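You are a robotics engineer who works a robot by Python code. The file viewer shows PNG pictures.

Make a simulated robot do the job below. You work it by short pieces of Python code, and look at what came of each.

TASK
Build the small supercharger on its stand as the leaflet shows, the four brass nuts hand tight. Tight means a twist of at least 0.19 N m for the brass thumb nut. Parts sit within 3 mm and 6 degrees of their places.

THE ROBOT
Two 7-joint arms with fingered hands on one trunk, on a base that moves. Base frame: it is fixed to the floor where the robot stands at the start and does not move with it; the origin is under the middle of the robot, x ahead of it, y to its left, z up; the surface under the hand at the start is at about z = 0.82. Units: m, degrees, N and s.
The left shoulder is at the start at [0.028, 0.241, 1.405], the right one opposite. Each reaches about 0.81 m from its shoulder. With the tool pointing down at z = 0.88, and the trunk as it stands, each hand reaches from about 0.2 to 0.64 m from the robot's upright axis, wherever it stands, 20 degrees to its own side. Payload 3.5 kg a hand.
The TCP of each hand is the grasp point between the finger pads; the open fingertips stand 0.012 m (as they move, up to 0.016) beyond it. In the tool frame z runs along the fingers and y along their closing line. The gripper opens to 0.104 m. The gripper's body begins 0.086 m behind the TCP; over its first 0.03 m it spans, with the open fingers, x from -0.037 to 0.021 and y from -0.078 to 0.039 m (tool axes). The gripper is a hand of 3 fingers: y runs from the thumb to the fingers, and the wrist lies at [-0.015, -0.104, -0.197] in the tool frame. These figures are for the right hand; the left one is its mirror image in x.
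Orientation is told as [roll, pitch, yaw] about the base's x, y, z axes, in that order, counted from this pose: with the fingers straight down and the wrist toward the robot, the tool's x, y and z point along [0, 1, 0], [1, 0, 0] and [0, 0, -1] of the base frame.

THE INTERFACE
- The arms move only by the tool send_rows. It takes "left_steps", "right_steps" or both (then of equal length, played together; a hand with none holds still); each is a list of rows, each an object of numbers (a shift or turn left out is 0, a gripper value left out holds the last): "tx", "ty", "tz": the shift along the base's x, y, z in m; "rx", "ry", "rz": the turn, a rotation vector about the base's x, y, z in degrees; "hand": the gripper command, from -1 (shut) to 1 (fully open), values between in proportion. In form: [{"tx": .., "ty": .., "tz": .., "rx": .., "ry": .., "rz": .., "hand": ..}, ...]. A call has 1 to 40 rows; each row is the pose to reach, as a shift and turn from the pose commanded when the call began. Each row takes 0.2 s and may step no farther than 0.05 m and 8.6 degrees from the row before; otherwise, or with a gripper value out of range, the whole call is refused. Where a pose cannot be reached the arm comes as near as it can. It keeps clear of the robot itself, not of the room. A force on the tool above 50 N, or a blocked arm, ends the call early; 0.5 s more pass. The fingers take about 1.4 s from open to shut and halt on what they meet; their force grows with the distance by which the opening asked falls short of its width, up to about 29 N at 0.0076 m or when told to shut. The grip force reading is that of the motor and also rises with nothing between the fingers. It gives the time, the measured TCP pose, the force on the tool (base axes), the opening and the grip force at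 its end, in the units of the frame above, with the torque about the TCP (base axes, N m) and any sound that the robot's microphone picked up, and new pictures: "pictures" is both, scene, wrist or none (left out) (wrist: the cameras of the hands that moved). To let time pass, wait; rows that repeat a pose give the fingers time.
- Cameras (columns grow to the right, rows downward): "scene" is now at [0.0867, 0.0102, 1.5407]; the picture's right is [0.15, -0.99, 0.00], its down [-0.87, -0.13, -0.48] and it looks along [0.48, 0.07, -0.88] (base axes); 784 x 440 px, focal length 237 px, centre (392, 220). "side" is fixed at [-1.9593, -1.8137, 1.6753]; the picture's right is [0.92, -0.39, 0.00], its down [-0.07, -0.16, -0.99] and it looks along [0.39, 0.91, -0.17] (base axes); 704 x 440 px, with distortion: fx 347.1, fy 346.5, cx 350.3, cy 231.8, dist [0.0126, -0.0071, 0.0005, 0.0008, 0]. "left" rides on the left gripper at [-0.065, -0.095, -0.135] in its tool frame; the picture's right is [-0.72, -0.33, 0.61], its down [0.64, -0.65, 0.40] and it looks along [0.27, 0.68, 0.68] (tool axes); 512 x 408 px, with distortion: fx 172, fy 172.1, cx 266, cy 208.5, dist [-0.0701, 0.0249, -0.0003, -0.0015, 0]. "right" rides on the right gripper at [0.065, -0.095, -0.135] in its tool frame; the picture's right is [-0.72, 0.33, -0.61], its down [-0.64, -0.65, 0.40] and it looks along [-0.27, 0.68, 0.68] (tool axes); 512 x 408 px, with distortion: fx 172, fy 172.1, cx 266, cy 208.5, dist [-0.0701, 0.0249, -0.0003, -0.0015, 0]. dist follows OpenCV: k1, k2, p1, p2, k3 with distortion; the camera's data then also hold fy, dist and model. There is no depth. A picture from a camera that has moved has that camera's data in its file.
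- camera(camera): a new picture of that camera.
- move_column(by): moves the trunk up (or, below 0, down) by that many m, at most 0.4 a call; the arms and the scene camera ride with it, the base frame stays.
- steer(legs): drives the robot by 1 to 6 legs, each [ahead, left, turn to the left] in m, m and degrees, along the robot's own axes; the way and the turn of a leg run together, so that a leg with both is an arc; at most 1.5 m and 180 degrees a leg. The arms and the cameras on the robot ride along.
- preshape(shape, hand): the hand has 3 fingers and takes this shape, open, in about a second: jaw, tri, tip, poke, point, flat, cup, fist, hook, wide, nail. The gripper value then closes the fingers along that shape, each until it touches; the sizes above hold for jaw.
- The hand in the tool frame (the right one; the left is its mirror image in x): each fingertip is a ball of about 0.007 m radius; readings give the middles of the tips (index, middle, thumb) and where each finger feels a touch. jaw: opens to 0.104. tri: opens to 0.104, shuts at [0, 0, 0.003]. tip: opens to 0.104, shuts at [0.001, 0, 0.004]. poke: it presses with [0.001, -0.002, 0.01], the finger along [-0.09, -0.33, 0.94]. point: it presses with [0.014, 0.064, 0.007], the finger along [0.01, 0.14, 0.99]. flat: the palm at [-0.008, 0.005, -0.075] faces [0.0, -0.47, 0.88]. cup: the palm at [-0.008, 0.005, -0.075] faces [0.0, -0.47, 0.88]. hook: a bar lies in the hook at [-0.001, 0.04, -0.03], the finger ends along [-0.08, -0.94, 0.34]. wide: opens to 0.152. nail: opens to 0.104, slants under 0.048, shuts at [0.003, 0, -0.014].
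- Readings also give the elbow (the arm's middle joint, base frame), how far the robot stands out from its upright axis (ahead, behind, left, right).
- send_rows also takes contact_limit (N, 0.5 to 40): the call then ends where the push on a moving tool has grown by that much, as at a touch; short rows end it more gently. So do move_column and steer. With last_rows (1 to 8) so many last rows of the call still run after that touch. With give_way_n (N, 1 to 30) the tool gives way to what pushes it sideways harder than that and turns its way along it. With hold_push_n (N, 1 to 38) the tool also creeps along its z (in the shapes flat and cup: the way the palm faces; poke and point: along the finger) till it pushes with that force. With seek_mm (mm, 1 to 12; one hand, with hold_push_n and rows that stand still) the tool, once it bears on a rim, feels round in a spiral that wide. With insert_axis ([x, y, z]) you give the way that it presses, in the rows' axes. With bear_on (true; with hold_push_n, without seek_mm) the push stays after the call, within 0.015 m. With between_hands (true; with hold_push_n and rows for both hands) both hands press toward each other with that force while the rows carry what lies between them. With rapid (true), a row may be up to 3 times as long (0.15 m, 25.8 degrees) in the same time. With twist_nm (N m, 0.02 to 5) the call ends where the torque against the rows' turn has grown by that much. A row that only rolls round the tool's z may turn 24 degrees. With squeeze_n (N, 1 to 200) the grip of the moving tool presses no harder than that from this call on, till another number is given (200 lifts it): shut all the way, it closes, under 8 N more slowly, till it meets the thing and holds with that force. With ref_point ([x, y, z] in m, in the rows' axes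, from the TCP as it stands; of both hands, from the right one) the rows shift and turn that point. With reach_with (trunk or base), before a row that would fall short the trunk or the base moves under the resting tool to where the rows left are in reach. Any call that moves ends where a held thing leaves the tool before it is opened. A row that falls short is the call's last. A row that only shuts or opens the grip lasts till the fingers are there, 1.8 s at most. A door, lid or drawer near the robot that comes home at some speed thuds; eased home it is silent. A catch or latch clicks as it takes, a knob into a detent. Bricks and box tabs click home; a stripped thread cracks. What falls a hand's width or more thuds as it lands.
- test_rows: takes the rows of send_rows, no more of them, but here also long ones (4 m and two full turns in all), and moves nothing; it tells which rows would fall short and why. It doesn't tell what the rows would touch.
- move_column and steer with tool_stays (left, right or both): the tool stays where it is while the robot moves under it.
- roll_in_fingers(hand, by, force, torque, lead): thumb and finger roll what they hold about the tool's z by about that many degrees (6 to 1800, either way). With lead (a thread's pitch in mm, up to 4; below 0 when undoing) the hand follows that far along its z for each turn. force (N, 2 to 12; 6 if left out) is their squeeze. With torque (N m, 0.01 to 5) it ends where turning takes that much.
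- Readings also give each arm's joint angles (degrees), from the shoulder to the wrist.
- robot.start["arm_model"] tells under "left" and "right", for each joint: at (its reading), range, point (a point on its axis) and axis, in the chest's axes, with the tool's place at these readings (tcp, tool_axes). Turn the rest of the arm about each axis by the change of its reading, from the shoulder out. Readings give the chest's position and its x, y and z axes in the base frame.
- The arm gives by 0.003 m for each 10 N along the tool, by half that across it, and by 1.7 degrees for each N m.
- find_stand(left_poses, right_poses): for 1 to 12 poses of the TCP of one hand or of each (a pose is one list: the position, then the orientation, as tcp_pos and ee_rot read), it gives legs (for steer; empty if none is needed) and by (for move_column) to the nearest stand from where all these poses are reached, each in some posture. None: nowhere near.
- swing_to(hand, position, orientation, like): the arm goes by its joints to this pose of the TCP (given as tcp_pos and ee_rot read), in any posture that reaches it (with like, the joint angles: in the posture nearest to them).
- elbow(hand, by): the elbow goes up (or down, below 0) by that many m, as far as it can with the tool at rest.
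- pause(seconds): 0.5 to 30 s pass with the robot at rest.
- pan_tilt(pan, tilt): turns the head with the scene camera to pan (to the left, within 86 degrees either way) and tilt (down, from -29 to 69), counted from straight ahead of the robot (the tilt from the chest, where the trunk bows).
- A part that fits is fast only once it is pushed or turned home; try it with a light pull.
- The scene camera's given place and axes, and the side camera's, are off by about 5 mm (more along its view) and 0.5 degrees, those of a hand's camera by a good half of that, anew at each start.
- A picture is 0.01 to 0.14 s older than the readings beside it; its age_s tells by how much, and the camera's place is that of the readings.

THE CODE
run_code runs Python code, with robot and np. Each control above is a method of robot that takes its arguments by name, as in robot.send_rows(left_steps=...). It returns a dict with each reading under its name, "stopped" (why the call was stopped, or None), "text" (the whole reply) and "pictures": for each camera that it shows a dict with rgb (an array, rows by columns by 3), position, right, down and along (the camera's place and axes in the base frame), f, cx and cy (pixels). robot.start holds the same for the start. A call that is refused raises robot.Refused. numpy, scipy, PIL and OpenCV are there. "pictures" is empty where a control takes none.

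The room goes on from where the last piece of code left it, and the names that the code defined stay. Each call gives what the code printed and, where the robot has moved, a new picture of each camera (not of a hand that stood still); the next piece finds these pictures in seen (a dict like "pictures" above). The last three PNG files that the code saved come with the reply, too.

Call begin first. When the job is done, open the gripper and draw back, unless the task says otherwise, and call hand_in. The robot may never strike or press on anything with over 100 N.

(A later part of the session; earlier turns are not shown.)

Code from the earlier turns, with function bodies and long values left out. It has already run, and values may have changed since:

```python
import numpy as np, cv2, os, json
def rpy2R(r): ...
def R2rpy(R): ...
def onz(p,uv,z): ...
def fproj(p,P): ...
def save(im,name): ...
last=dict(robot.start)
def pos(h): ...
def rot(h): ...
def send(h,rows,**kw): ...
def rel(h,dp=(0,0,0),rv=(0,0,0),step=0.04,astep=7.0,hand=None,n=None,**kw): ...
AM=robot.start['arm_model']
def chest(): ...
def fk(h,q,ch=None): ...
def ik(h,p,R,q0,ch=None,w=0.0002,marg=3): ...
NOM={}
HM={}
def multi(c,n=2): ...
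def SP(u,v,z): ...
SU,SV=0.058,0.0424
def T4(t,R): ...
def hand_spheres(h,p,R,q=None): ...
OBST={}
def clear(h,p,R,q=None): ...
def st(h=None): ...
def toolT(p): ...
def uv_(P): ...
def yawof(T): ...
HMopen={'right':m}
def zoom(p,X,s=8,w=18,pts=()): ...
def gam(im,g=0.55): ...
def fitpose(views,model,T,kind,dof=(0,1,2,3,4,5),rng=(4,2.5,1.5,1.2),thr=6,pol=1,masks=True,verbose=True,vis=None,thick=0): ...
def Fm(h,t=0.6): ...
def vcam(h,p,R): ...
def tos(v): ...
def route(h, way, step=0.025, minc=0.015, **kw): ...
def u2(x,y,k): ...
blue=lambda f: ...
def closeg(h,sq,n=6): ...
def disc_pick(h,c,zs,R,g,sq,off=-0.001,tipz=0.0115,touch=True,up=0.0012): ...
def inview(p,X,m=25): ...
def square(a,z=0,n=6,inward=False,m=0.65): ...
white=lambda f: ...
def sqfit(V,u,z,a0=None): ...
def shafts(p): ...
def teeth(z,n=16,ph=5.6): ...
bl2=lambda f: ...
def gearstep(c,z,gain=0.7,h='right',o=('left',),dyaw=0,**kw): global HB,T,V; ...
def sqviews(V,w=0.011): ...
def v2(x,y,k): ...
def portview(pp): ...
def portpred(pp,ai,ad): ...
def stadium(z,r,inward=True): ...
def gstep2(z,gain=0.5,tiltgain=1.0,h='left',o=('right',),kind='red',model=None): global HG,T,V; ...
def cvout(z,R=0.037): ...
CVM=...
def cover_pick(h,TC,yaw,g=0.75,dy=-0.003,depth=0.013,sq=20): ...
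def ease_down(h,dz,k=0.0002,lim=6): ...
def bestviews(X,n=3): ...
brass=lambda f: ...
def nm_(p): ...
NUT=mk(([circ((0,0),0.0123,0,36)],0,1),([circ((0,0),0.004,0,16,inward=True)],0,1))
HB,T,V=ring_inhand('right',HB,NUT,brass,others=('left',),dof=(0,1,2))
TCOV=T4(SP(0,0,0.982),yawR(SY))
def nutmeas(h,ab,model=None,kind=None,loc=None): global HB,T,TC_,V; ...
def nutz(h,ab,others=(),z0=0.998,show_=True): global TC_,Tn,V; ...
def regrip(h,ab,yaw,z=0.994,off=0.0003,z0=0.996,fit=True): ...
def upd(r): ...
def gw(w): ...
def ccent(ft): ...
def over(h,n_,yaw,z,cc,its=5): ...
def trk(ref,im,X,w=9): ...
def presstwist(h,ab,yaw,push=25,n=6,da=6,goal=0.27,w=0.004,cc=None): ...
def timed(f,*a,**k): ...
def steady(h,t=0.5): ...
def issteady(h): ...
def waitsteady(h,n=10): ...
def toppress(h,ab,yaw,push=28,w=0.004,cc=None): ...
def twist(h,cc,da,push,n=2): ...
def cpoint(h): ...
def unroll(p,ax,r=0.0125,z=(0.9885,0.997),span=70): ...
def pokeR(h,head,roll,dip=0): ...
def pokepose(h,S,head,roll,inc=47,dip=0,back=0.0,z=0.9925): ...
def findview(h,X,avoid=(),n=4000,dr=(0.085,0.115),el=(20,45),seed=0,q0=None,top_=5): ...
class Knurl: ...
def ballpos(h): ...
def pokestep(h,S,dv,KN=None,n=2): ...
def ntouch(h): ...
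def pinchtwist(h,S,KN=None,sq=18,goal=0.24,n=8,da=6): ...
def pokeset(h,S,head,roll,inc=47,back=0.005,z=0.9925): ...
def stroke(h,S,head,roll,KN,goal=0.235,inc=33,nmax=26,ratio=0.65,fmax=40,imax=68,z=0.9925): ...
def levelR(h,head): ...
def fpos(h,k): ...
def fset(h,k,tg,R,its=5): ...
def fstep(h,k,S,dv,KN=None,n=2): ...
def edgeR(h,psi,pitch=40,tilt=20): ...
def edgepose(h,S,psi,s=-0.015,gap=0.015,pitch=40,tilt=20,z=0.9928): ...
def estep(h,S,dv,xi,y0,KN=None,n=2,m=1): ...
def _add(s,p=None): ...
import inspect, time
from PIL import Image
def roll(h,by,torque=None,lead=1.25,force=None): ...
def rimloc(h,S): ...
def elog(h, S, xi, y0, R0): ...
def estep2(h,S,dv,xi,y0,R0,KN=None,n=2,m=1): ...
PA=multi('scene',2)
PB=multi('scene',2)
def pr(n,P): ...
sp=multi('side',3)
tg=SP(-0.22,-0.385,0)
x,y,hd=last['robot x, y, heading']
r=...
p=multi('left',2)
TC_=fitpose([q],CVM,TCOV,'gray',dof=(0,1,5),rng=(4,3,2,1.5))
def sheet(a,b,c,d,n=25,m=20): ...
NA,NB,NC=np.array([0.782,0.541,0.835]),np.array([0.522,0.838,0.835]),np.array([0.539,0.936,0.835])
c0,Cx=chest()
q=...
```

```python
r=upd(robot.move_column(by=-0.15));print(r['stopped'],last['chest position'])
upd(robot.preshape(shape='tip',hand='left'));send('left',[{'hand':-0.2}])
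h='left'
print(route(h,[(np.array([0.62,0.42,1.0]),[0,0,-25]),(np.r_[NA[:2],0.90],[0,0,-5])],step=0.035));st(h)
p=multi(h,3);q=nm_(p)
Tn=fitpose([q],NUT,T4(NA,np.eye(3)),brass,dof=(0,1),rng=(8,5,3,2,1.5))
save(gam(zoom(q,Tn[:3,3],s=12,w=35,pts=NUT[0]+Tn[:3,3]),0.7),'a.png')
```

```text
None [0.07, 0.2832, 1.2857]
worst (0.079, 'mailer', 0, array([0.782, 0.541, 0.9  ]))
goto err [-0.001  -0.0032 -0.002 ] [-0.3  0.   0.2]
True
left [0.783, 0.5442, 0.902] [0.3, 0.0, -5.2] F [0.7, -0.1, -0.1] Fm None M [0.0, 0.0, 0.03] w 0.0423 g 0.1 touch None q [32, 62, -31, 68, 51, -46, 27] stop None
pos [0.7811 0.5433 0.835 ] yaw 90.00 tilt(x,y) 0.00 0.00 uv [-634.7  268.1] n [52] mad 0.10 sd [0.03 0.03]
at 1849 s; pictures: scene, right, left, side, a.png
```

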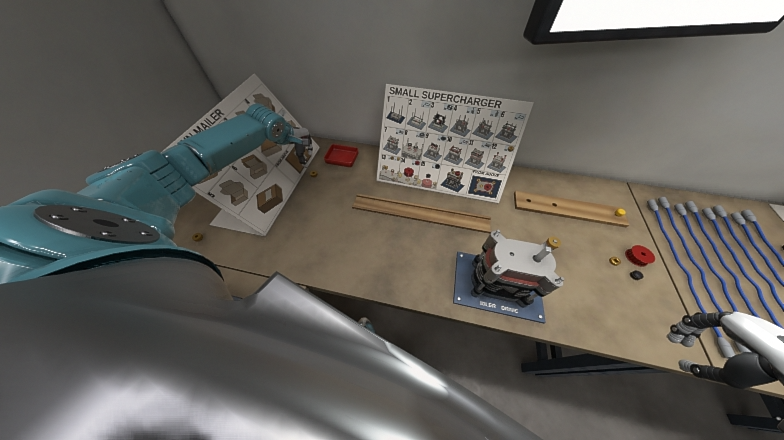

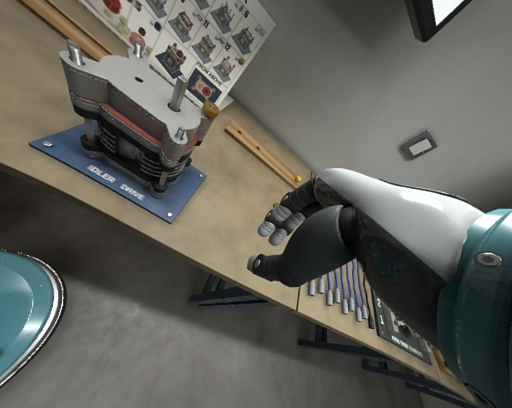

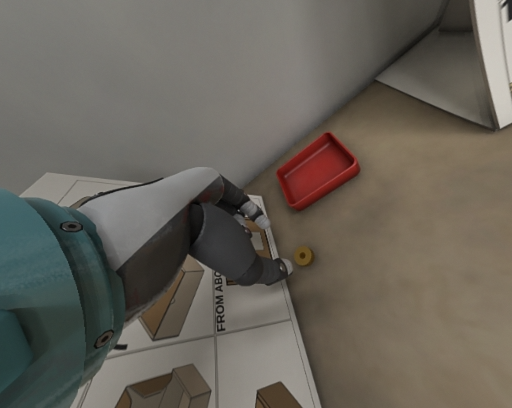

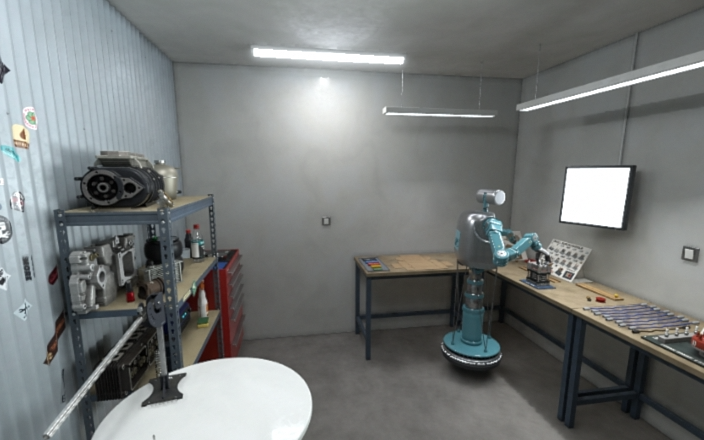

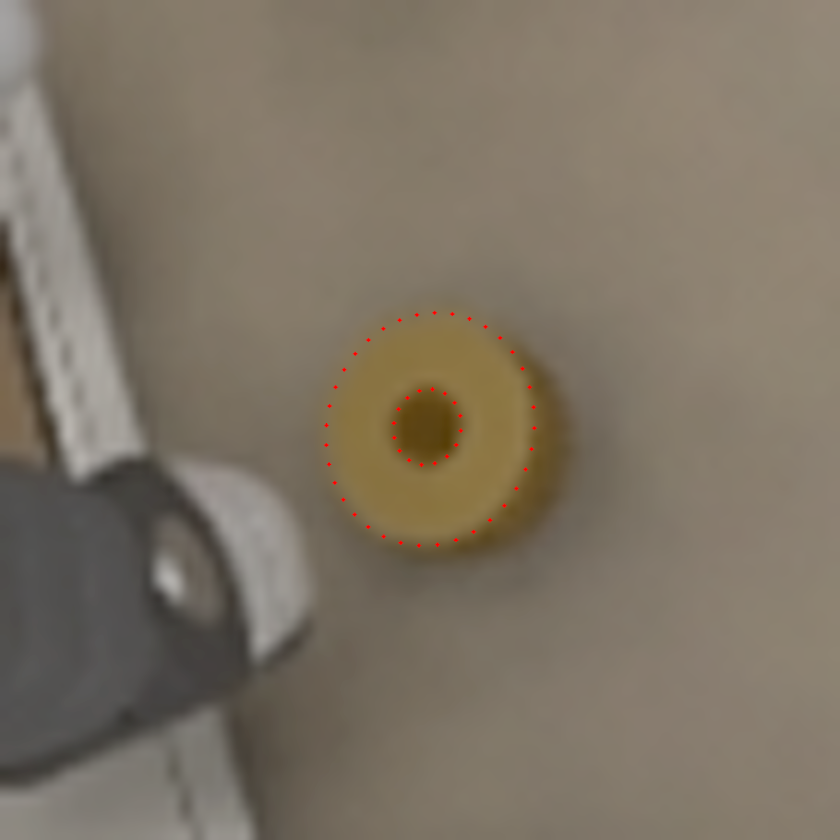

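```python
NA=Tn[:3,3].copy()
p=disc_pick('left',NA,0.8195,[0,0,-5],-0.2,12,off=0.0003)
if p is not None:
    q=nm_(p);T0=fitpose([q],NUT,T4(NA,np.eye(3)),brass,dof=(0,1),rng=(3,2,1.5));print('before closing',((np.linalg.inv(toolT(p))@T0)[:3,3]*1000).round(1))
    rel('left',[0,0,0.03],step=0.008);st('left')
    p=multi('left',2);q=nm_(p);Tt=toolT(p)
    T=fitpose([q],NUT,T4(Tt[:3,3]+[0,0,0.002],np.eye(3)),brass,dof=(0,1),rng=(3,2,1.5));HB=np.linalg.inv(Tt)@T;print(HB[:3,3]*1000)
    save(gam(zoom(q,T[:3,3],s=12,w=35,pts=NUT[0]+T[:3,3]),0.7),'a.png')
```

```text
goto err [0.0031 0.0025 0.0033] [0.1 0.2 0.2]
settle [-0.0002  0.0012  0.0001]
left [0.7805, 0.5439, 0.8322] [0.3, -0.2, -4.9] F [-0.3, 0.6, -0.3] Fm [-0.04, -0.16, 0.2] M [-0.03, -0.05, -0.02] w 0.0197 g 12.2 touch [[-0.0002, 0.0113, 0.0039], None, [-0.0008, -0.0115, 0.0026]] q [32, 54, -32, 55, 49, -37, 21] stop None
[[0.0008, 0.0162, 0.0033], [0.0086, -0.0027, -0.0542], [-0.0006, -0.0169, 0.0025]]
pos [0.7801 0.5419 0.835 ] yaw 90.00 tilt(x,y) 0.00 0.00 uv [-633.1  267.5] n [51] mad 0.13 sd [0.04 0.03]
before closing [-1.5 -0.6 -3.2]
left [0.782, 0.5455, 0.863] [0.3, -0.2, -4.9] F [0.0, 0.9, -1.4] Fm None M [-0.03, 0.0, -0.04] w 0.0197 g 11.9 touch [[-0.0005, 0.0123, 0.0039], None, [-0.0007, -0.0103, 0.0035]] q [31, 57, -31, 61, 50, -41, 24] stop None
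pos [0.7828 0.5441 0.8648] yaw 90.00 tilt(x,y) 0.00 0.00 uv [-635.9  269.6] n [30] mad 0.21 sd [0.09 0.1 ]
[-0.7164  0.1845 -2.0017]
at 1859 s; pictures: scene, left, side, a.png
```

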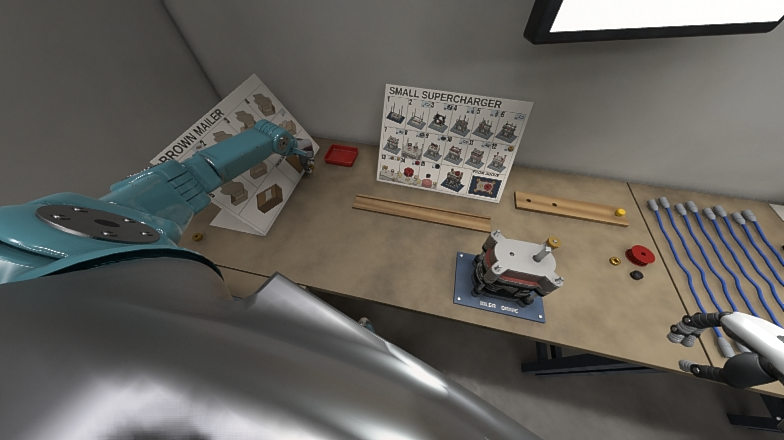

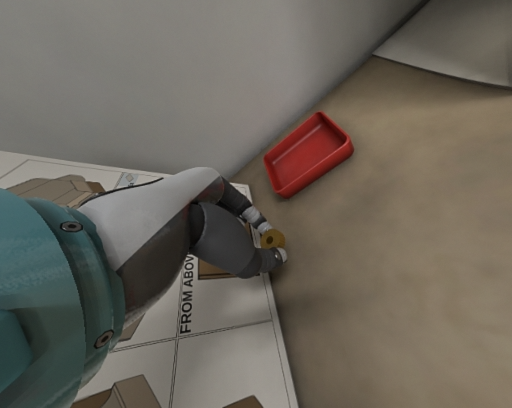

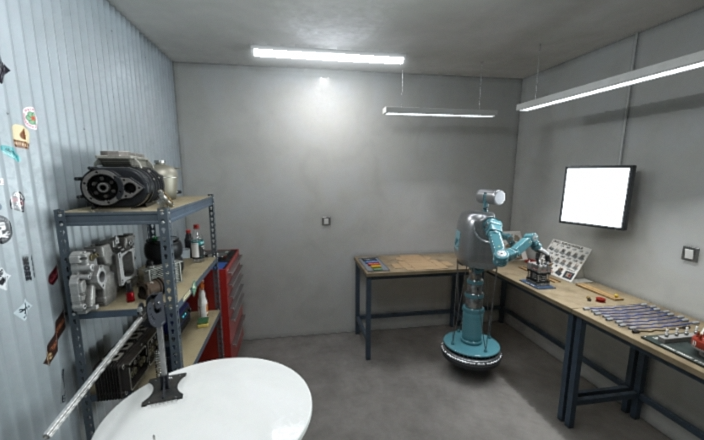

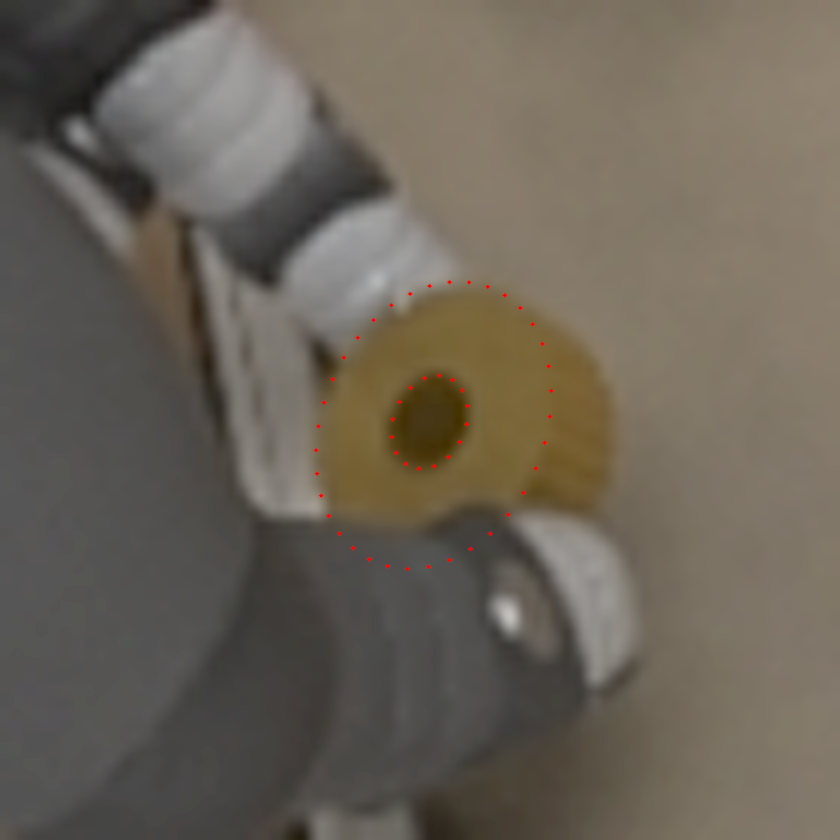

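```python
h='left';S3=SP(-SU,-SV,0.999);S4=SP(-SU,SV,0.999)
for yaw in(-30,-45,-58,-70):
    q,e=ik(h,np.r_[S3[:2],1.0],[0,0,yaw],last[h+'_joint angles']);print(yaw,q.round(),round(e,4),clear(h,np.r_[S3[:2],1.0],[0,0,yaw],q))
ok=route(h,[(np.array([0.76,0.51,0.93]),[0,0,-10]),(np.array([0.55,0.27,1.05]),[0,0,-40]),(np.r_[S3[:2],1.045],[0,0,-55])],step=0.03);st(h)
if ok:
    e=nutmeas(h,(-1,-1))
```

```text
-30 [  59.    2.  -79.  111.   20. -112.   86.] 0.0 {'studs': (0.013, 0), 'leaf': (0.339, 2), 'drive': (0.057, 2), 'wall': (0.471, 2), 'mailer': (0.385, 16), 'stack': (0.022, 0), 'box': (0.314, 16)}
-45 [ 71.   9. -87. 115.  31. -97.  85.] 0.0 {'studs': (0.013, 0), 'leaf': (0.341, 2), 'drive': (0.05, 2), 'wall': (0.474, 2), 'mailer': (0.387, 16), 'stack': (0.022, 0), 'box': (0.35, 16)}
-58 [ 57.  10. -74. 117.  25. -95.  59.] 0.0 {'studs': (0.013, 0), 'leaf': (0.345, 2), 'drive': (0.044, 2), 'wall': (0.478, 2), 'mailer': (0.34, 16), 'stack': (0.022, 0), 'box': (0.283, 16)}
-70 [ 60.  14. -75. 117.  32. -85.  49.] 0.0 {'studs': (0.013, 0), 'leaf': (0.35, 2), 'drive': (0.041, 2), 'wall': (0.484, 2), 'mailer': (0.331, 16), 'stack': (0.022, 0), 'box': (0.289, 16)}
worst (0.053, 'studs', 0, array([0.346, 0.054, 1.045]))
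goto err [0.0015 0.0024 0.0016] [-0.2 -0.4  0.1]
left [0.3484, 0.0544, 1.0452] [0.0, -0.4, -54.8] F [0.6, -1.0, -0.5] Fm None M [0.01, -0.01, -0.03] w 0.0194 g 12.3 touch [[-0.0004, 0.0116, 0.0042], None, [-0.0003, -0.0113, 0.0028]] q [62, 8, -70, 119, 30, -102, 63] stop None
pos [ 0.3744 -0.0125  0.982 ] yaw -13.27 tilt(x,y) 0.00 0.00 uv [0.  0.7] n [87] mad 0.20 sd [0.09 0.1  0.1 ]
in hand [-0.8  0.1 -2. ] err [-0.9 -0.2] top z 1.0471 [0.6, -1.0, -0.5]
at 1866 s; pictures: scene, left, side
```

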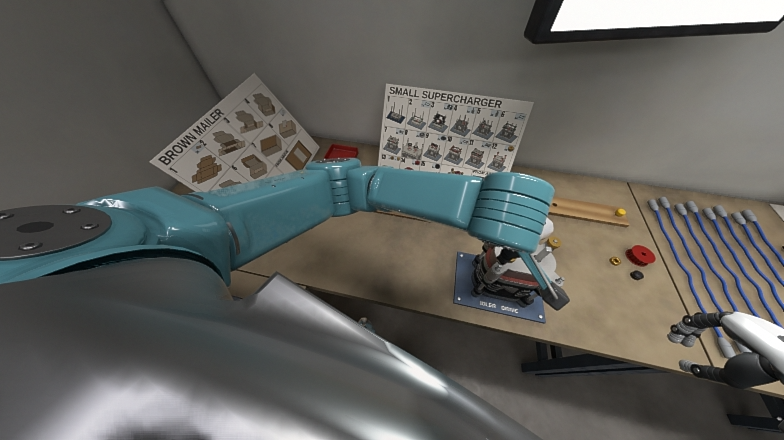

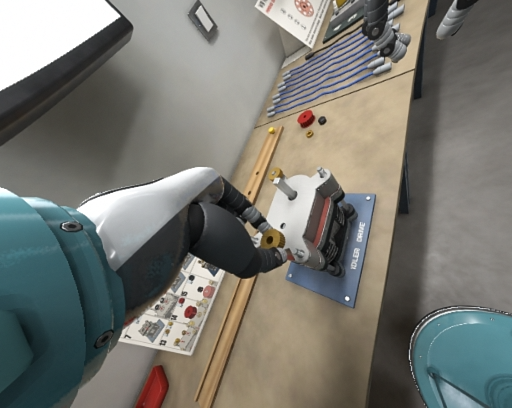

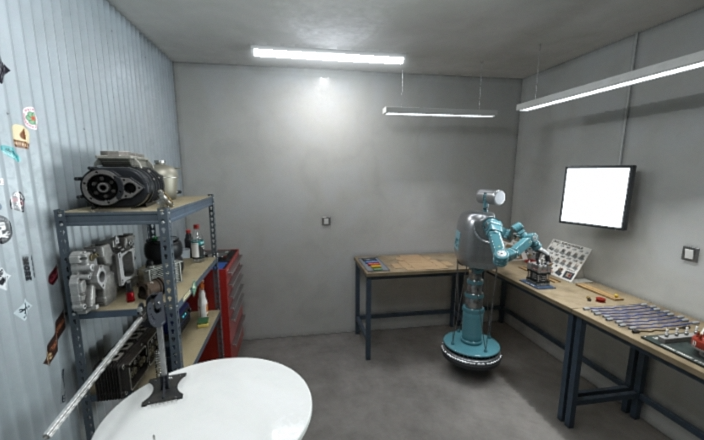

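```python
def nuton(h,ab,e):
    rel(h,np.r_[e*0.8,1.0185-T[2,3]],step=0.008,contact_limit=4)
    for i in range(5):
        e=nutmeas(h,ab)
        if np.linalg.norm(e)<0.0005 or last['stopped']: break
        rel(h,np.r_[e*0.65,0])
    if last['stopped'] or np.linalg.norm(e)>0.0009: return e
    rel(h,[0,0,1.009-T[2,3]],step=0.002,contact_limit=3);st(h);e=nutmeas(h,ab)
    if not last['stopped']:
        rel(h,[0,0,0.9995-T[2,3]],step=0.0015,contact_limit=3);st(h);e=nutmeas(h,ab)
    save(gam(zoom(V[0],T[:3,3],s=12,w=35,pts=NUT[0]+T[:3,3]),0.7),'a.png')
    return e
e=nuton('left',(-1,-1),e)
```

```text
pos [ 0.3741 -0.0112  0.982 ] yaw -13.17 tilt(x,y) 0.00 0.00 uv [-1.2  0.1] n [62] mad 0.18 sd [0.08 0.11 0.09]
in hand [-0.8  0.1 -2. ] err [0.6 2.8] top z 1.0167 [-0.5, 0.2, -1.1]
pos [ 0.374  -0.0112  0.982 ] yaw -13.23 tilt(x,y) 0.00 0.00 uv [-1.2  0. ] n [61] mad 0.15 sd [0.06 0.09 0.08]
in hand [-0.8  0.1 -2. ] err [0.6 1.1] top z 1.017 [0.4, 0.5, -0.5]
pos [ 0.3739 -0.0114  0.982 ] yaw -13.19 tilt(x,y) 0.00 0.00 uv [-1.  -0.1] n [71] mad 0.20 sd [0.09 0.13 0.1 ]
in hand [-0.9  0.1 -2. ] err [-0.8 -0. ] top z 1.0165 [0.0, -0.1, -1.2]
pos [ 0.375  -0.0123  0.982 ] yaw -13.43 tilt(x,y) 0.00 0.00 uv [-0.4  1.3] n [67] mad 0.28 sd [0.15 0.19 0.21]
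in hand [-0.4  0.4 -2. ] err [ 0.7 -0.4] top z 1.0168 [-0.2, 0.1, -0.6]
pos [ 0.3737 -0.0119  0.982 ] yaw -13.30 tilt(x,y) 0.00 0.00 uv [-0.5 -0.1] n [65] mad 0.23 sd [0.11 0.14 0.12]
in hand [-0.2  0.7 -2. ] err [-0.7  0.2] top z 1.0162 [0.6, 0.2, 0.0]
left [0.3474, 0.055, 1.0079] [0.1, -0.4, -55.3] F [-0.2, -1.3, -0.5] Fm None M [-0.03, 0.01, -0.01] w 0.0202 g 11.8 touch [[-0.0003, 0.012, 0.0039], None, [-0.0001, -0.0103, 0.0021]] q [62, 11, -77, 118, 28, -96, 66] stop None
pos [ 0.375  -0.0124  0.982 ] yaw -12.88 tilt(x,y) 0.00 0.00 uv [-0.2  1.3] n [65] mad 0.23 sd [0.13 0.16 0.17]
in hand [ 0.   0.9 -2. ] err [-0.8 -0.2] top z 1.0094 [-0.2, -1.3, -0.5]
>>  | stopped in row 7 (left hand): the force on the tool changed by as much as was asked; the commanded pose now lies on the row's line, as far along as the tool got
STOPPED: stopped in row 7 (left hand): the force on the tool changed by as much as was asked; the commanded pose now lies on the row's line, as far along as the tool got
left [0.3475, 0.055, 1.0006] [0.1, -0.4, -55.3] F [0.3, -1.0, -0.4] Fm None M [0.0, -0.05, 0.0] w 0.0202 g 11.5 touch [[0.0001, 0.0119, 0.0037], None, [-0.0011, -0.011, 0.002]] q [61, 11, -78, 117, 26, -94, 66] stop stopped in row 7 (left hand): the force on the tool changed by as much as was asked; the commanded pose now lies on the row's line, as far along as the tool got
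pos [ 0.3742 -0.0125  0.982 ] yaw -12.84 tilt(x,y) 0.00 0.00 uv [-0.   0.5] n [58] mad 0.23 sd [0.16 0.18 0.16]
in hand [-0.6  0.6 -2. ] err [-0.2 -0.2] top z 1.0019 [0.3, -1.0, -0.4]
at 1873 s; pictures: scene, left, side, a.png
```

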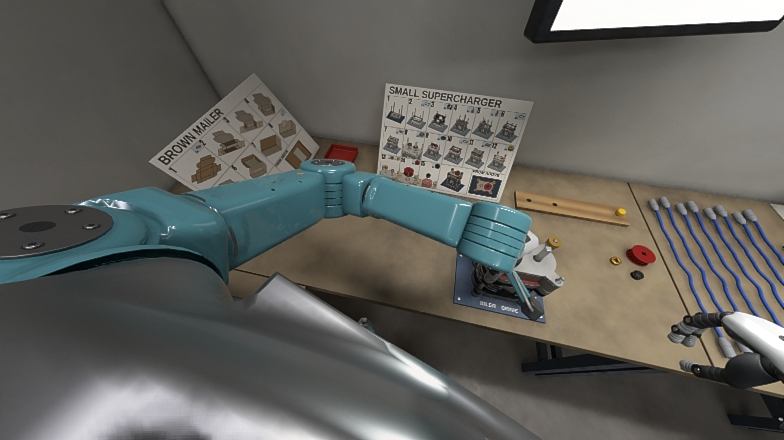

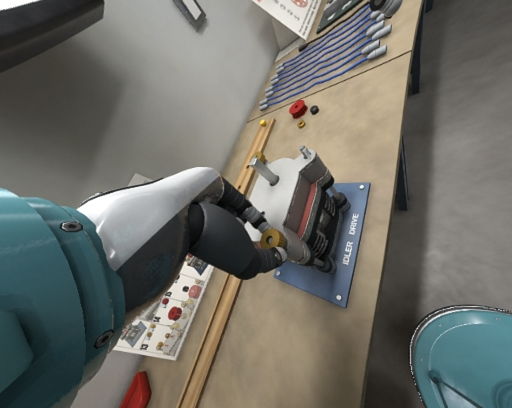

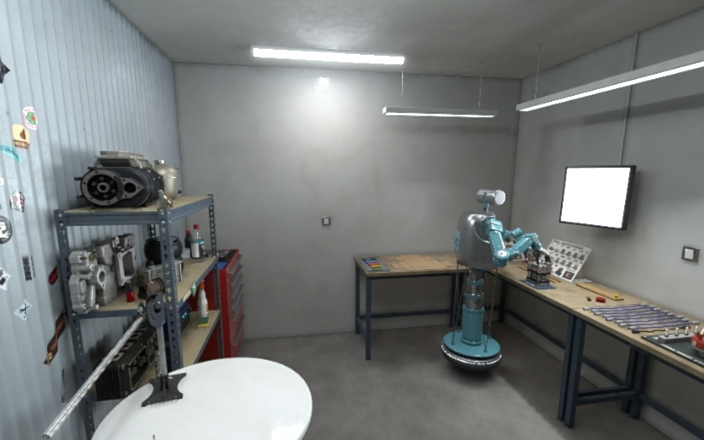

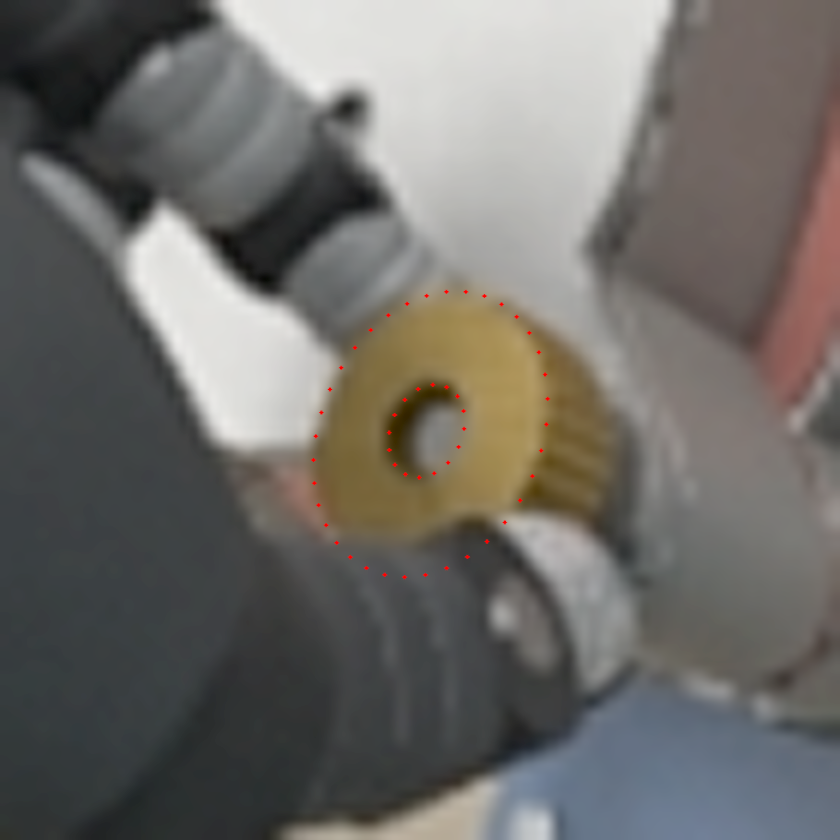

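```python
h='left'
rel(h,[0,0,-0.0008]);print(Fm(h))
r=roll(h,360);print([l for l in r['text'].split('\n') if not l.startswith(('left','right'))])
n_,Tt=nutz(h,(-1,-1),z0=1.0)
```

```text
[ 1.14 -2.44 -0.48]
>>  | fingers rolled: 358.0 | strokes: 12
[wall 30 sim 24.4]
left [0.3469, 0.0555, 0.9991] [0.1, -0.4, -55.3] F [1.0, -0.3, -0.3] Fm None M [0.0, 0.02, 0.01] w 0.0293 g 0.1 touch None q [61, 11, -78, 117, 26, -94, 66] stop None
['time: 1897.9', 'trunk travel left (down, up): [-0.378, 0.376]', 'robot x, y, heading: [0.0457, 0.2955, -30.5]', 'stands out: [0.426, 0.24, 0.337, 0.569]', 'chest position: [0.0712, 0.281, 1.2835]', 'chest axes: [[0.8605, -0.5041, -0.0736], [0.5055, 0.8628, 0.0], [0.0635, -0.0372, 0.9973]]', 'head pan, tilt: [29.9, 55.0]', 'stops so far: 1, the hardest at 61 N', 'fingers rolled: 358.0', 'strokes: 12']
nut top 1.0007 score 38 axis in hand [-1.4  0.9 -2. ]
at 1898 s; pictures: scene, left, side, a.png
```

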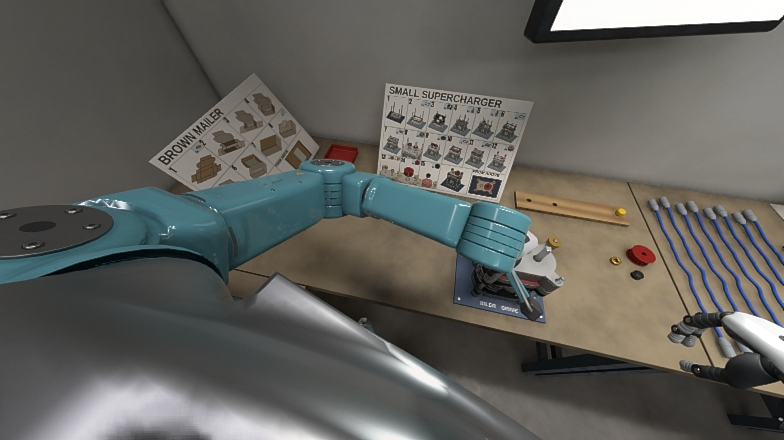

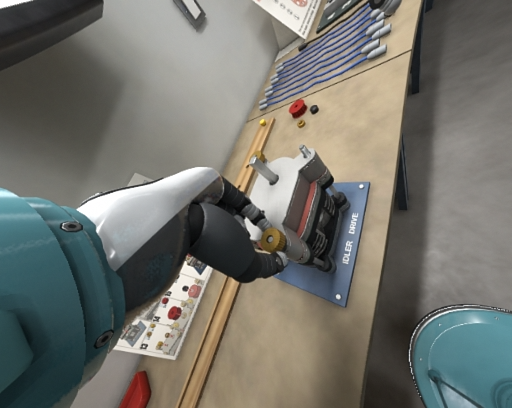

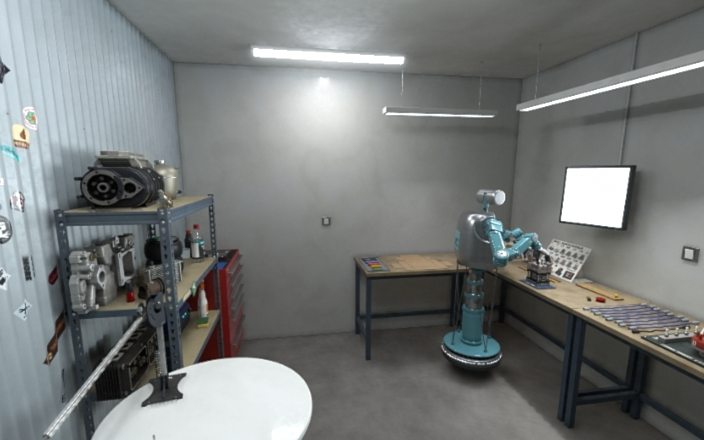

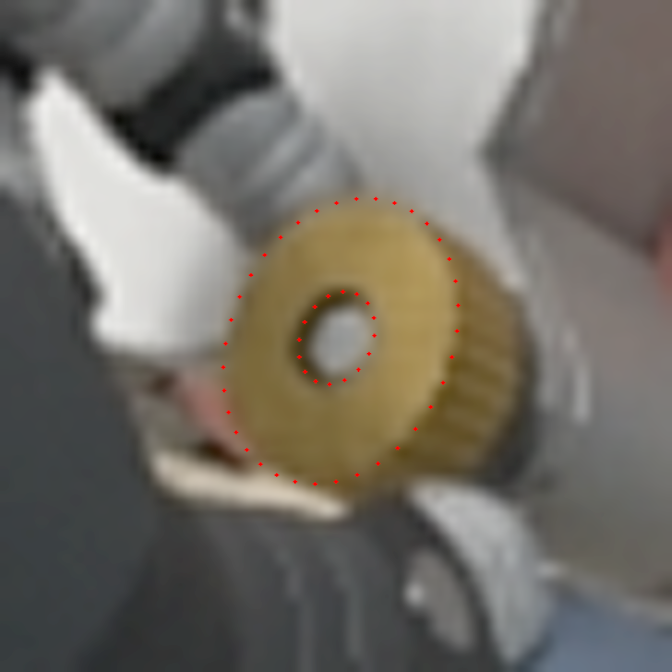

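```python
h='left'
d=n_-Tt[:3,3]-Tt[:3,:3]@np.array([-0.0003,0.0005,0]);rel(h,np.r_[d[:2]*0.7,0])
r=roll(h,720);print([l for l in r['text'].split('\n') if not l.startswith(('left','right'))][-4:])
n_,Tt=nutz(h,(-1,-1),z0=0.998)
```

```text
>>  | fingers rolled: 719.0 | strokes: 18
[wall 359 sim 38.0]
left [0.3455, 0.0546, 0.9952] [0.1, -0.4, -55.3] F [-0.1, 0.4, 0.4] Fm [1.03, -0.78, 0.06] M [0.0, 0.04, -0.01] w 0.0295 g 0.0 touch None q [61, 11, -78, 117, 26, -94, 66] stop None
['head pan, tilt: [29.9, 55.0]', 'stops so far: 1, the hardest at 61 N', 'fingers rolled: 719.0', 'strokes: 18']
nut top 0.9985 score 32 axis in hand [-0.8  0.5 -3.2]
at 1937 s; pictures: scene, left, side, a.png
```

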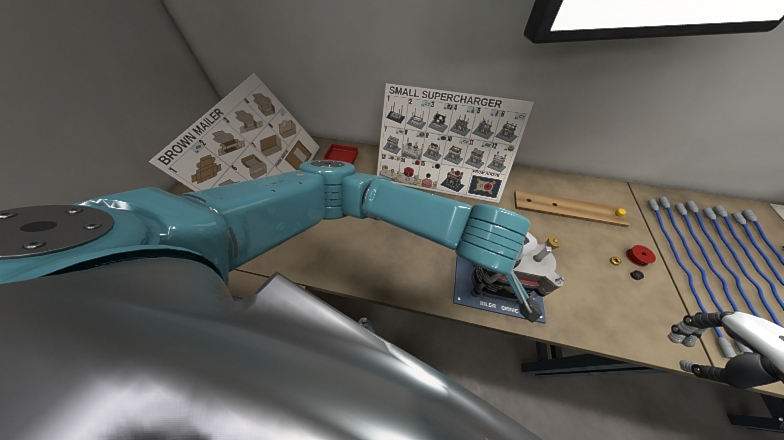

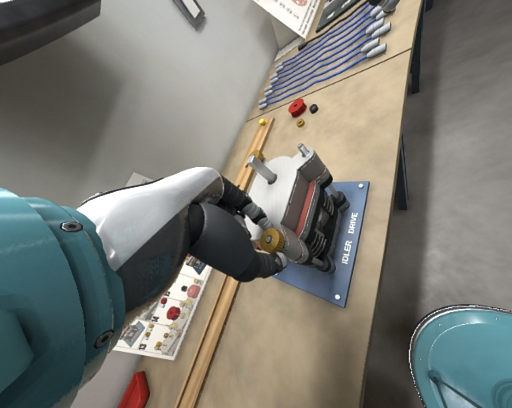

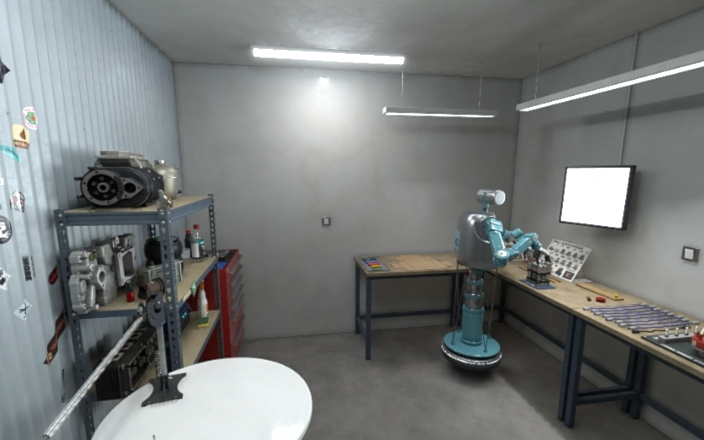

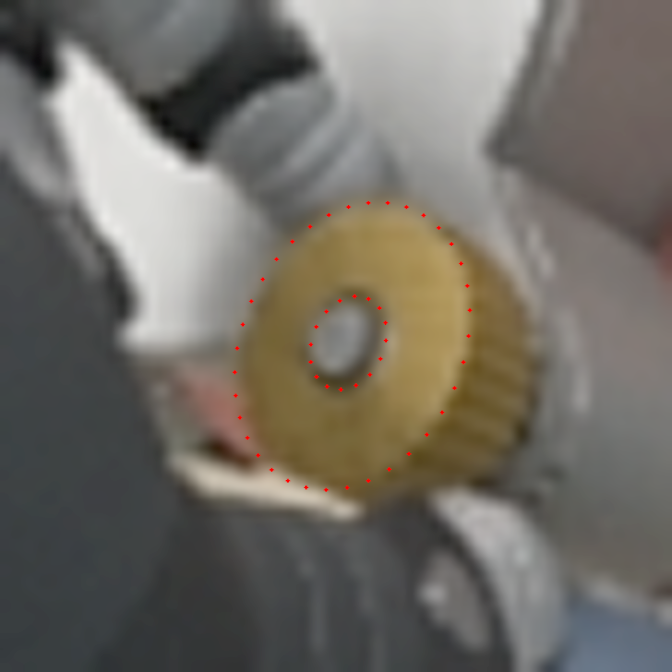

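```python
av=hand_spheres('left',pos('left'),rot('left'),np.array(last['left_joint angles']))
out=findview('right',np.r_[S3[:2],0.99],avoid=av,n=6000,dr=(0.09,0.13),el=(3,22))
```

```text
at 1937 s; pictures: none, as the robot has not moved
```

```python
def findview2(h,X,avoid=(),n=4000,dr=(0.085,0.115),el=(20,45),azr=(0,360),seed=0,q0=None,top_=5,yawr=None,rr=50,pr_=(-60,10),gap=0.03,ch=None):
    rng=np.random.default_rng(seed);out=[];rg=np.array(AM[h]['range']);q0=np.array(last[h+'_joint angles']) if q0 is None else q0
    OB=np.vstack([OBST[k] for k in OBST if k!='wall']);from scipy.spatial import cKDTree;tr=cKDTree(OB);cnt=np.zeros(7,int)
    yawr=yawr or((-110,30) if h=='left' else(-30,110))
    for i in range(n):
        az=np.radians(rng.uniform(*azr));e=np.radians(rng.uniform(*el));d=rng.uniform(*dr)
        c=X+d*np.array([np.cos(e)*np.cos(az),np.cos(e)*np.sin(az),np.sin(e)])
        R=rpy2R([rng.uniform(-rr,rr),rng.uniform(*pr_),rng.uniform(*yawr)])
        p=c-R@NOM[h][0];v=vcam(h,p,R);uv=fproj(v,np.array([X]))[0]
        if not(50<uv[0]<460 and 45<uv[1]<360) or (X-c)@v['along']<0: continue
        cnt[0]+=1;u_,v_=uv.astype(int)
        if HMopen[h][v_-30:v_+30,u_-30:u_+30].any() or HM[h][v_-30:v_+30,u_-30:u_+30].any(): continue
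        seg_=c+(X-c)*np.linspace(0,0.8,20)[:,None]
        if np.linalg.norm(seg_[:,None]-np.array(OBST['drive'])[None],axis=2).min()<0.018: continue
        cnt[1]+=1;S=hand_spheres(h,p,R)
        cl=min(min(tr.query(cc_)[0]-r,cc_[2]-r-0.84) for cc_,r in S)
        if cl<0.02: continue
        cnt[2]+=1
        if avoid and min(np.linalg.norm(a-b)-r1-r2 for a,r1 in S for b,r2 in avoid)<gap: continue
        if avoid and min(np.linalg.norm(seg_-b,axis=1).min()-r2 for b,r2 in avoid)<0.002: continue
        cnt[3]+=1;q,er=ik(h,p,R,q0,ch)
        if er>0.002: continue
        cnt[4]+=1;m=min((q-rg[:,0]).min(),(rg[:,1]-q).min())
        if m<10: continue
        S=hand_spheres(h,p,R,q)
        if min(tr.query(cc_)[0]-r for cc_,r in S)<0.02: continue
        if avoid and min(np.linalg.norm(a-b)-r1-r2 for a,r1 in S for b,r2 in avoid)<gap: continue
        out.append((d+0.0003*np.abs(q-q0).max(),d,p,R,q,uv,cl,np.degrees(e),np.degrees(az)))
    out.sort(key=lambda t:t[0]);print(cnt)
    for o in out[:top_]: print(round(o[1],3),o[2].round(3),np.round(R2rpy(o[3])),o[4].round(),o[5].round(),round(o[6],3),'cam uv',uv_(o[2]+o[3]@NOM[h][0]).round(3),'el %.0f az %.0f'%o[7:9])
    return out
t0=time.time();out=findview2('right',np.r_[S3[:2],0.99],avoid=av,n=9000,dr=(0.08,0.16),el=(0,25),azr=(170,290),yawr=(-70,90));print(time.time()-t0);st()
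```

```text
[3670 1987  137   37   36    0    0]
0.103 [ 0.345 -0.085  1.054] [-48. -51.   3.] [ -9.  18. -30. 131. -69. -41.  40.] [83. 77.] 0.032 cam uv [-0.034 -0.141  1.005] el 9 az 181
0.124 [ 0.364 -0.088  1.044] [-37. -44.   8.] [ -9.  13. -16. 134. -16. -33.  -2.] [83. 94.] 0.028 cam uv [-0.006 -0.149  1.027] el 18 az 193
0.133 [ 0.39  -0.081  1.056] [-42. -45.  26.] [ -1.  26. -16. 129.   8. -24. -12.] [75. 90.] 0.038 cam uv [ 0.024 -0.139  1.029] el 17 az 207
0.13 [ 0.403 -0.068  1.042] [-30. -54.  26.] [  3.  35. -22. 120.  24.  -7.  -9.] [ 89. 129.] 0.023 cam uv [ 0.033 -0.133  1.014] el 11 az 212
0.131 [ 0.329 -0.075  1.047] [-47. -55.  10.] [-24.  -3. -10. 132. -23.  -4. -10.] [122. 110.] 0.027 cam uv [-0.024 -0.169  0.995] el 2 az 182
14.393478631973267
left [0.3455, 0.0546, 0.9952] [0.1, -0.4, -55.3] F [-0.1, 0.4, 0.4] Fm [1.03, -0.78, 0.06] M [0.0, 0.04, -0.01] w 0.0295 g 0.0 touch None q [61, 11, -78, 117, 26, -94, 66] stop None
right [0.1929, -0.1718, 1.0308] [0.0, -0.1, -20.1] F [0.4, -0.1, 0.0] Fm [0.35, -0.07, 0.04] M [0.01, 0.0, 0.0] w 0.022 g 0.1 touch None q [-8, 55, 16, 140, 52, -82, 23] stop None
at 1937 s; pictures: none, as the robot has not moved
```

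```python
h='left'
rel(h,[0,0,0.0012]);KL=Knurl('left',n_)
r=roll(h,80,lead=None);print([l for l in r['text'].split('\n') if not l.startswith(('left','right'))][-4:]);print(KL.add())
n_,Tt=nutz(h,(-1,-1),z0=0.998)
```

```text
>>  | fingers rolled: 78.0 | strokes: 5
[wall 251 sim 13.0]
left [0.3469, 0.0556, 0.9967] [0.1, -0.4, -55.3] F [0.6, -0.3, -0.8] Fm [0.98, -1.48, 1.23] M [0.03, 0.02, 0.0] w 0.0208 g 0.0 touch [[-0.0001, 0.0143, 0.0051], None, None] q [61, 11, -78, 117, 26, -94, 66] stop None
['head pan, tilt: [29.9, 55.0]', 'stops so far: 1, the hardest at 61 N', 'fingers rolled: 78.0', 'strokes: 5']
knurl cw +4.5 tot +4.5 (amp 8 shift [ 0.3 -0.8])
nut top 0.9984 score 27 axis in hand [-1.3 -0.2 -2.1]
at 1950 s; pictures: scene, left, side, a.png
```

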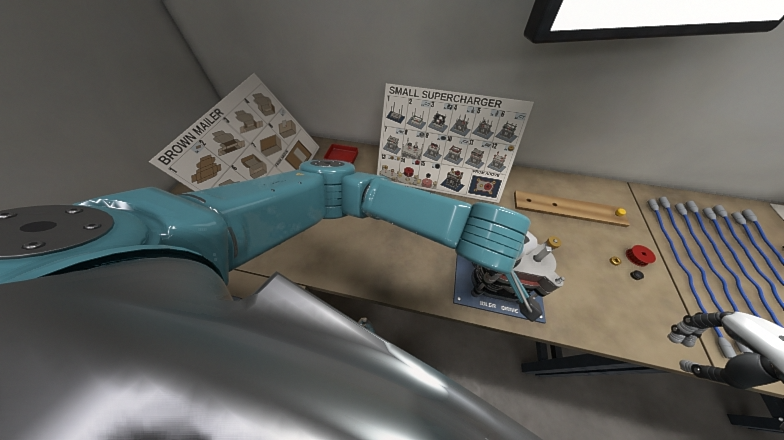

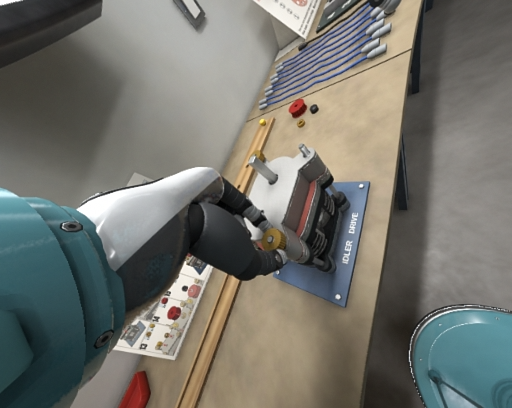

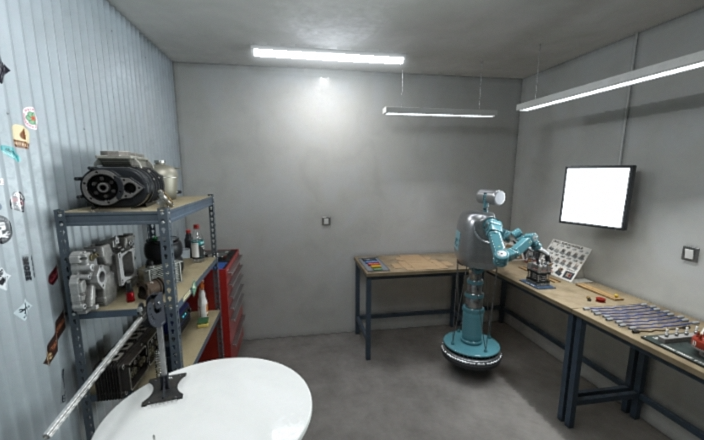

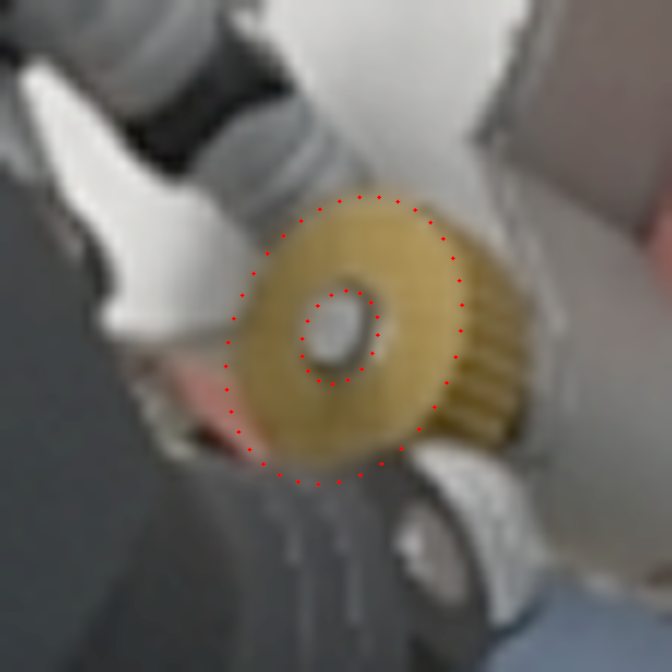

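```python
h='left'
send(h,[{'hand':-0.2,'tz':0.004},{'hand':-0.2,'tz':0.015},{'hand':-0.2,'tz':0.035},{'hand':-0.2,'tz':0.06}]);st(h)
def nutobst(S):
    a=np.linspace(0,2*np.pi,12,endpoint=False);return np.vstack([np.c_[S[0]+0.0125*np.cos(a),S[1]+0.0125*np.sin(a),np.full(12,z)] for z in(0.988,0.997)])
c0,Cx=chest()
for P in(NB,NC):
  for yaw in(-13,10,30,45,60):
    for q0 in([20,90,-90,90,0,-30,120],[-30,35,60,95,30,-70,20]):
        pp=np.r_[P[:2],0.831];R=rpy2R([0,0,yaw]);q,e=ik(h,pp,R,q0)
        S=hand_spheres(h,pp,R,q);cl=clear(h,pp,R,q)
        print(P[:2],yaw,q.round(),round(e,4),cl['mailer'],cl['box'],'elbow',uv_(fk(h,q)[2][3]).round(2))
```

```text
left [0.346, 0.0575, 1.0553] [0.2, -0.3, -55.4] F [0.1, 0.2, 0.4] Fm None M [-0.04, 0.03, -0.05] w 0.0429 g 0.1 touch None q [69, 10, -75, 120, 35, -100, 68] stop None
[0.522 0.838] -13 [ 121.  126. -144.   66.  -51.   30.  113.] 0.0 (-0.018, 2) (0.088, 9) elbow [-0.72 -0.33  1.19]
[0.522 0.838] -13 [-29.  35.  62.  66.  77. -60. -57.] 0.0 (-0.018, 2) (0.088, 9) elbow [-0.66 -0.33  1.08]
[0.522 0.838] 10 [  84.  109. -144.   82.  -58.   -8.  169.] 0.0091 (-0.009, 2) (0.096, 9) elbow [-0.74 -0.27  1.27]
[0.522 0.838] 10 [-30.  29.  61.  79.  57. -51. -23.] 0.0 (-0.009, 2) (0.096, 9) elbow [-0.64 -0.35  1.07]
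[0.522 0.838] 30 [  47.   99. -121.   87.  -26.  -22.  169.] 0.0 (0.003, 2) (0.108, 7) elbow [-0.74 -0.21  1.29]
[0.522 0.838] 30 [-30.  26.  58.  87.  35. -52.  11.] 0.0 (0.003, 2) (0.105, 12) elbow [-0.63 -0.36  1.06]
[0.522 0.838] 45 [ 25.  98. -99.  90.   1. -28. 160.] 0.0 (0.008, 4) (0.109, 7) elbow [-0.73 -0.19  1.29]
[0.522 0.838] 45 [-25.  24.  57.  90.  20. -58.  30.] 0.0 (0.008, 4) (0.104, 12) elbow [-0.61 -0.34  1.04]
[0.522 0.838] 60 [ 23.  97. -92.  91.  24. -34. 150.] 0.0 (-0.0, 9) (0.115, 6) elbow [-0.73 -0.19  1.29]
[0.522 0.838] 60 [-21.  23.  56.  91.   8. -67.  46.] 0.0 (-0.0, 9) (0.101, 13) elbow [-0.6  -0.32  1.03]
[0.539 0.936] -13 [ 163.  119. -144.   11.  -67.   57.   89.] 0.0139 (0.074, 2) (0.152, 9) elbow [-0.71 -0.22  1.15]
[0.539 0.936] -13 [-16.  61.  37.  11. 112. -58. -91.] 0.0139 (0.074, 2) (0.152, 9) elbow [-0.71 -0.22  1.15]
[0.539 0.936] 10 [ 141.  124. -144.   39.  -64.   36.  127.] 0.0 (0.084, 0) (0.136, 9) elbow [-0.71 -0.28  1.15]
[0.539 0.936] 10 [-18.  46.  69.  39.  67. -53. -53.] 0.0 (0.084, 0) (0.136, 9) elbow [-0.69 -0.26  1.1 ]
[0.539 0.936] 30 [  74.   98. -144.   67.  -28.   -6.  169.] 0.0262 (0.048, 9) (0.145, 9) elbow [-0.74 -0.22  1.27]
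[0.539 0.936] 30 [-23.  40.  64.  55.  50. -46. -14.] 0.0 (0.048, 9) (0.131, 13) elbow [-0.67 -0.29  1.09]
[0.539 0.936] 45 [  67.   93. -144.   64.   -9.   -8.  169.] 0.0078 (0.018, 9) (0.153, 8) elbow [-0.73 -0.19  1.26]
[0.539 0.936] 45 [-22.  38.  61.  61.  33. -48.  14.] 0.0 (0.018, 9) (0.124, 13) elbow [-0.66 -0.3   1.08]
[0.539 0.936] 60 [ 17.  91. -94.  63.  36. -12. 140.] 0.0 (-0.012, 9) (0.153, 8) elbow [-0.73 -0.18  1.26]
[0.539 0.936] 60 [-18.  37.  60.  63.  17. -54.  35.] 0.0 (-0.012, 9) (0.118, 13) elbow [-0.65 -0.28  1.07]
at 1951 s; pictures: scene, left, side
```

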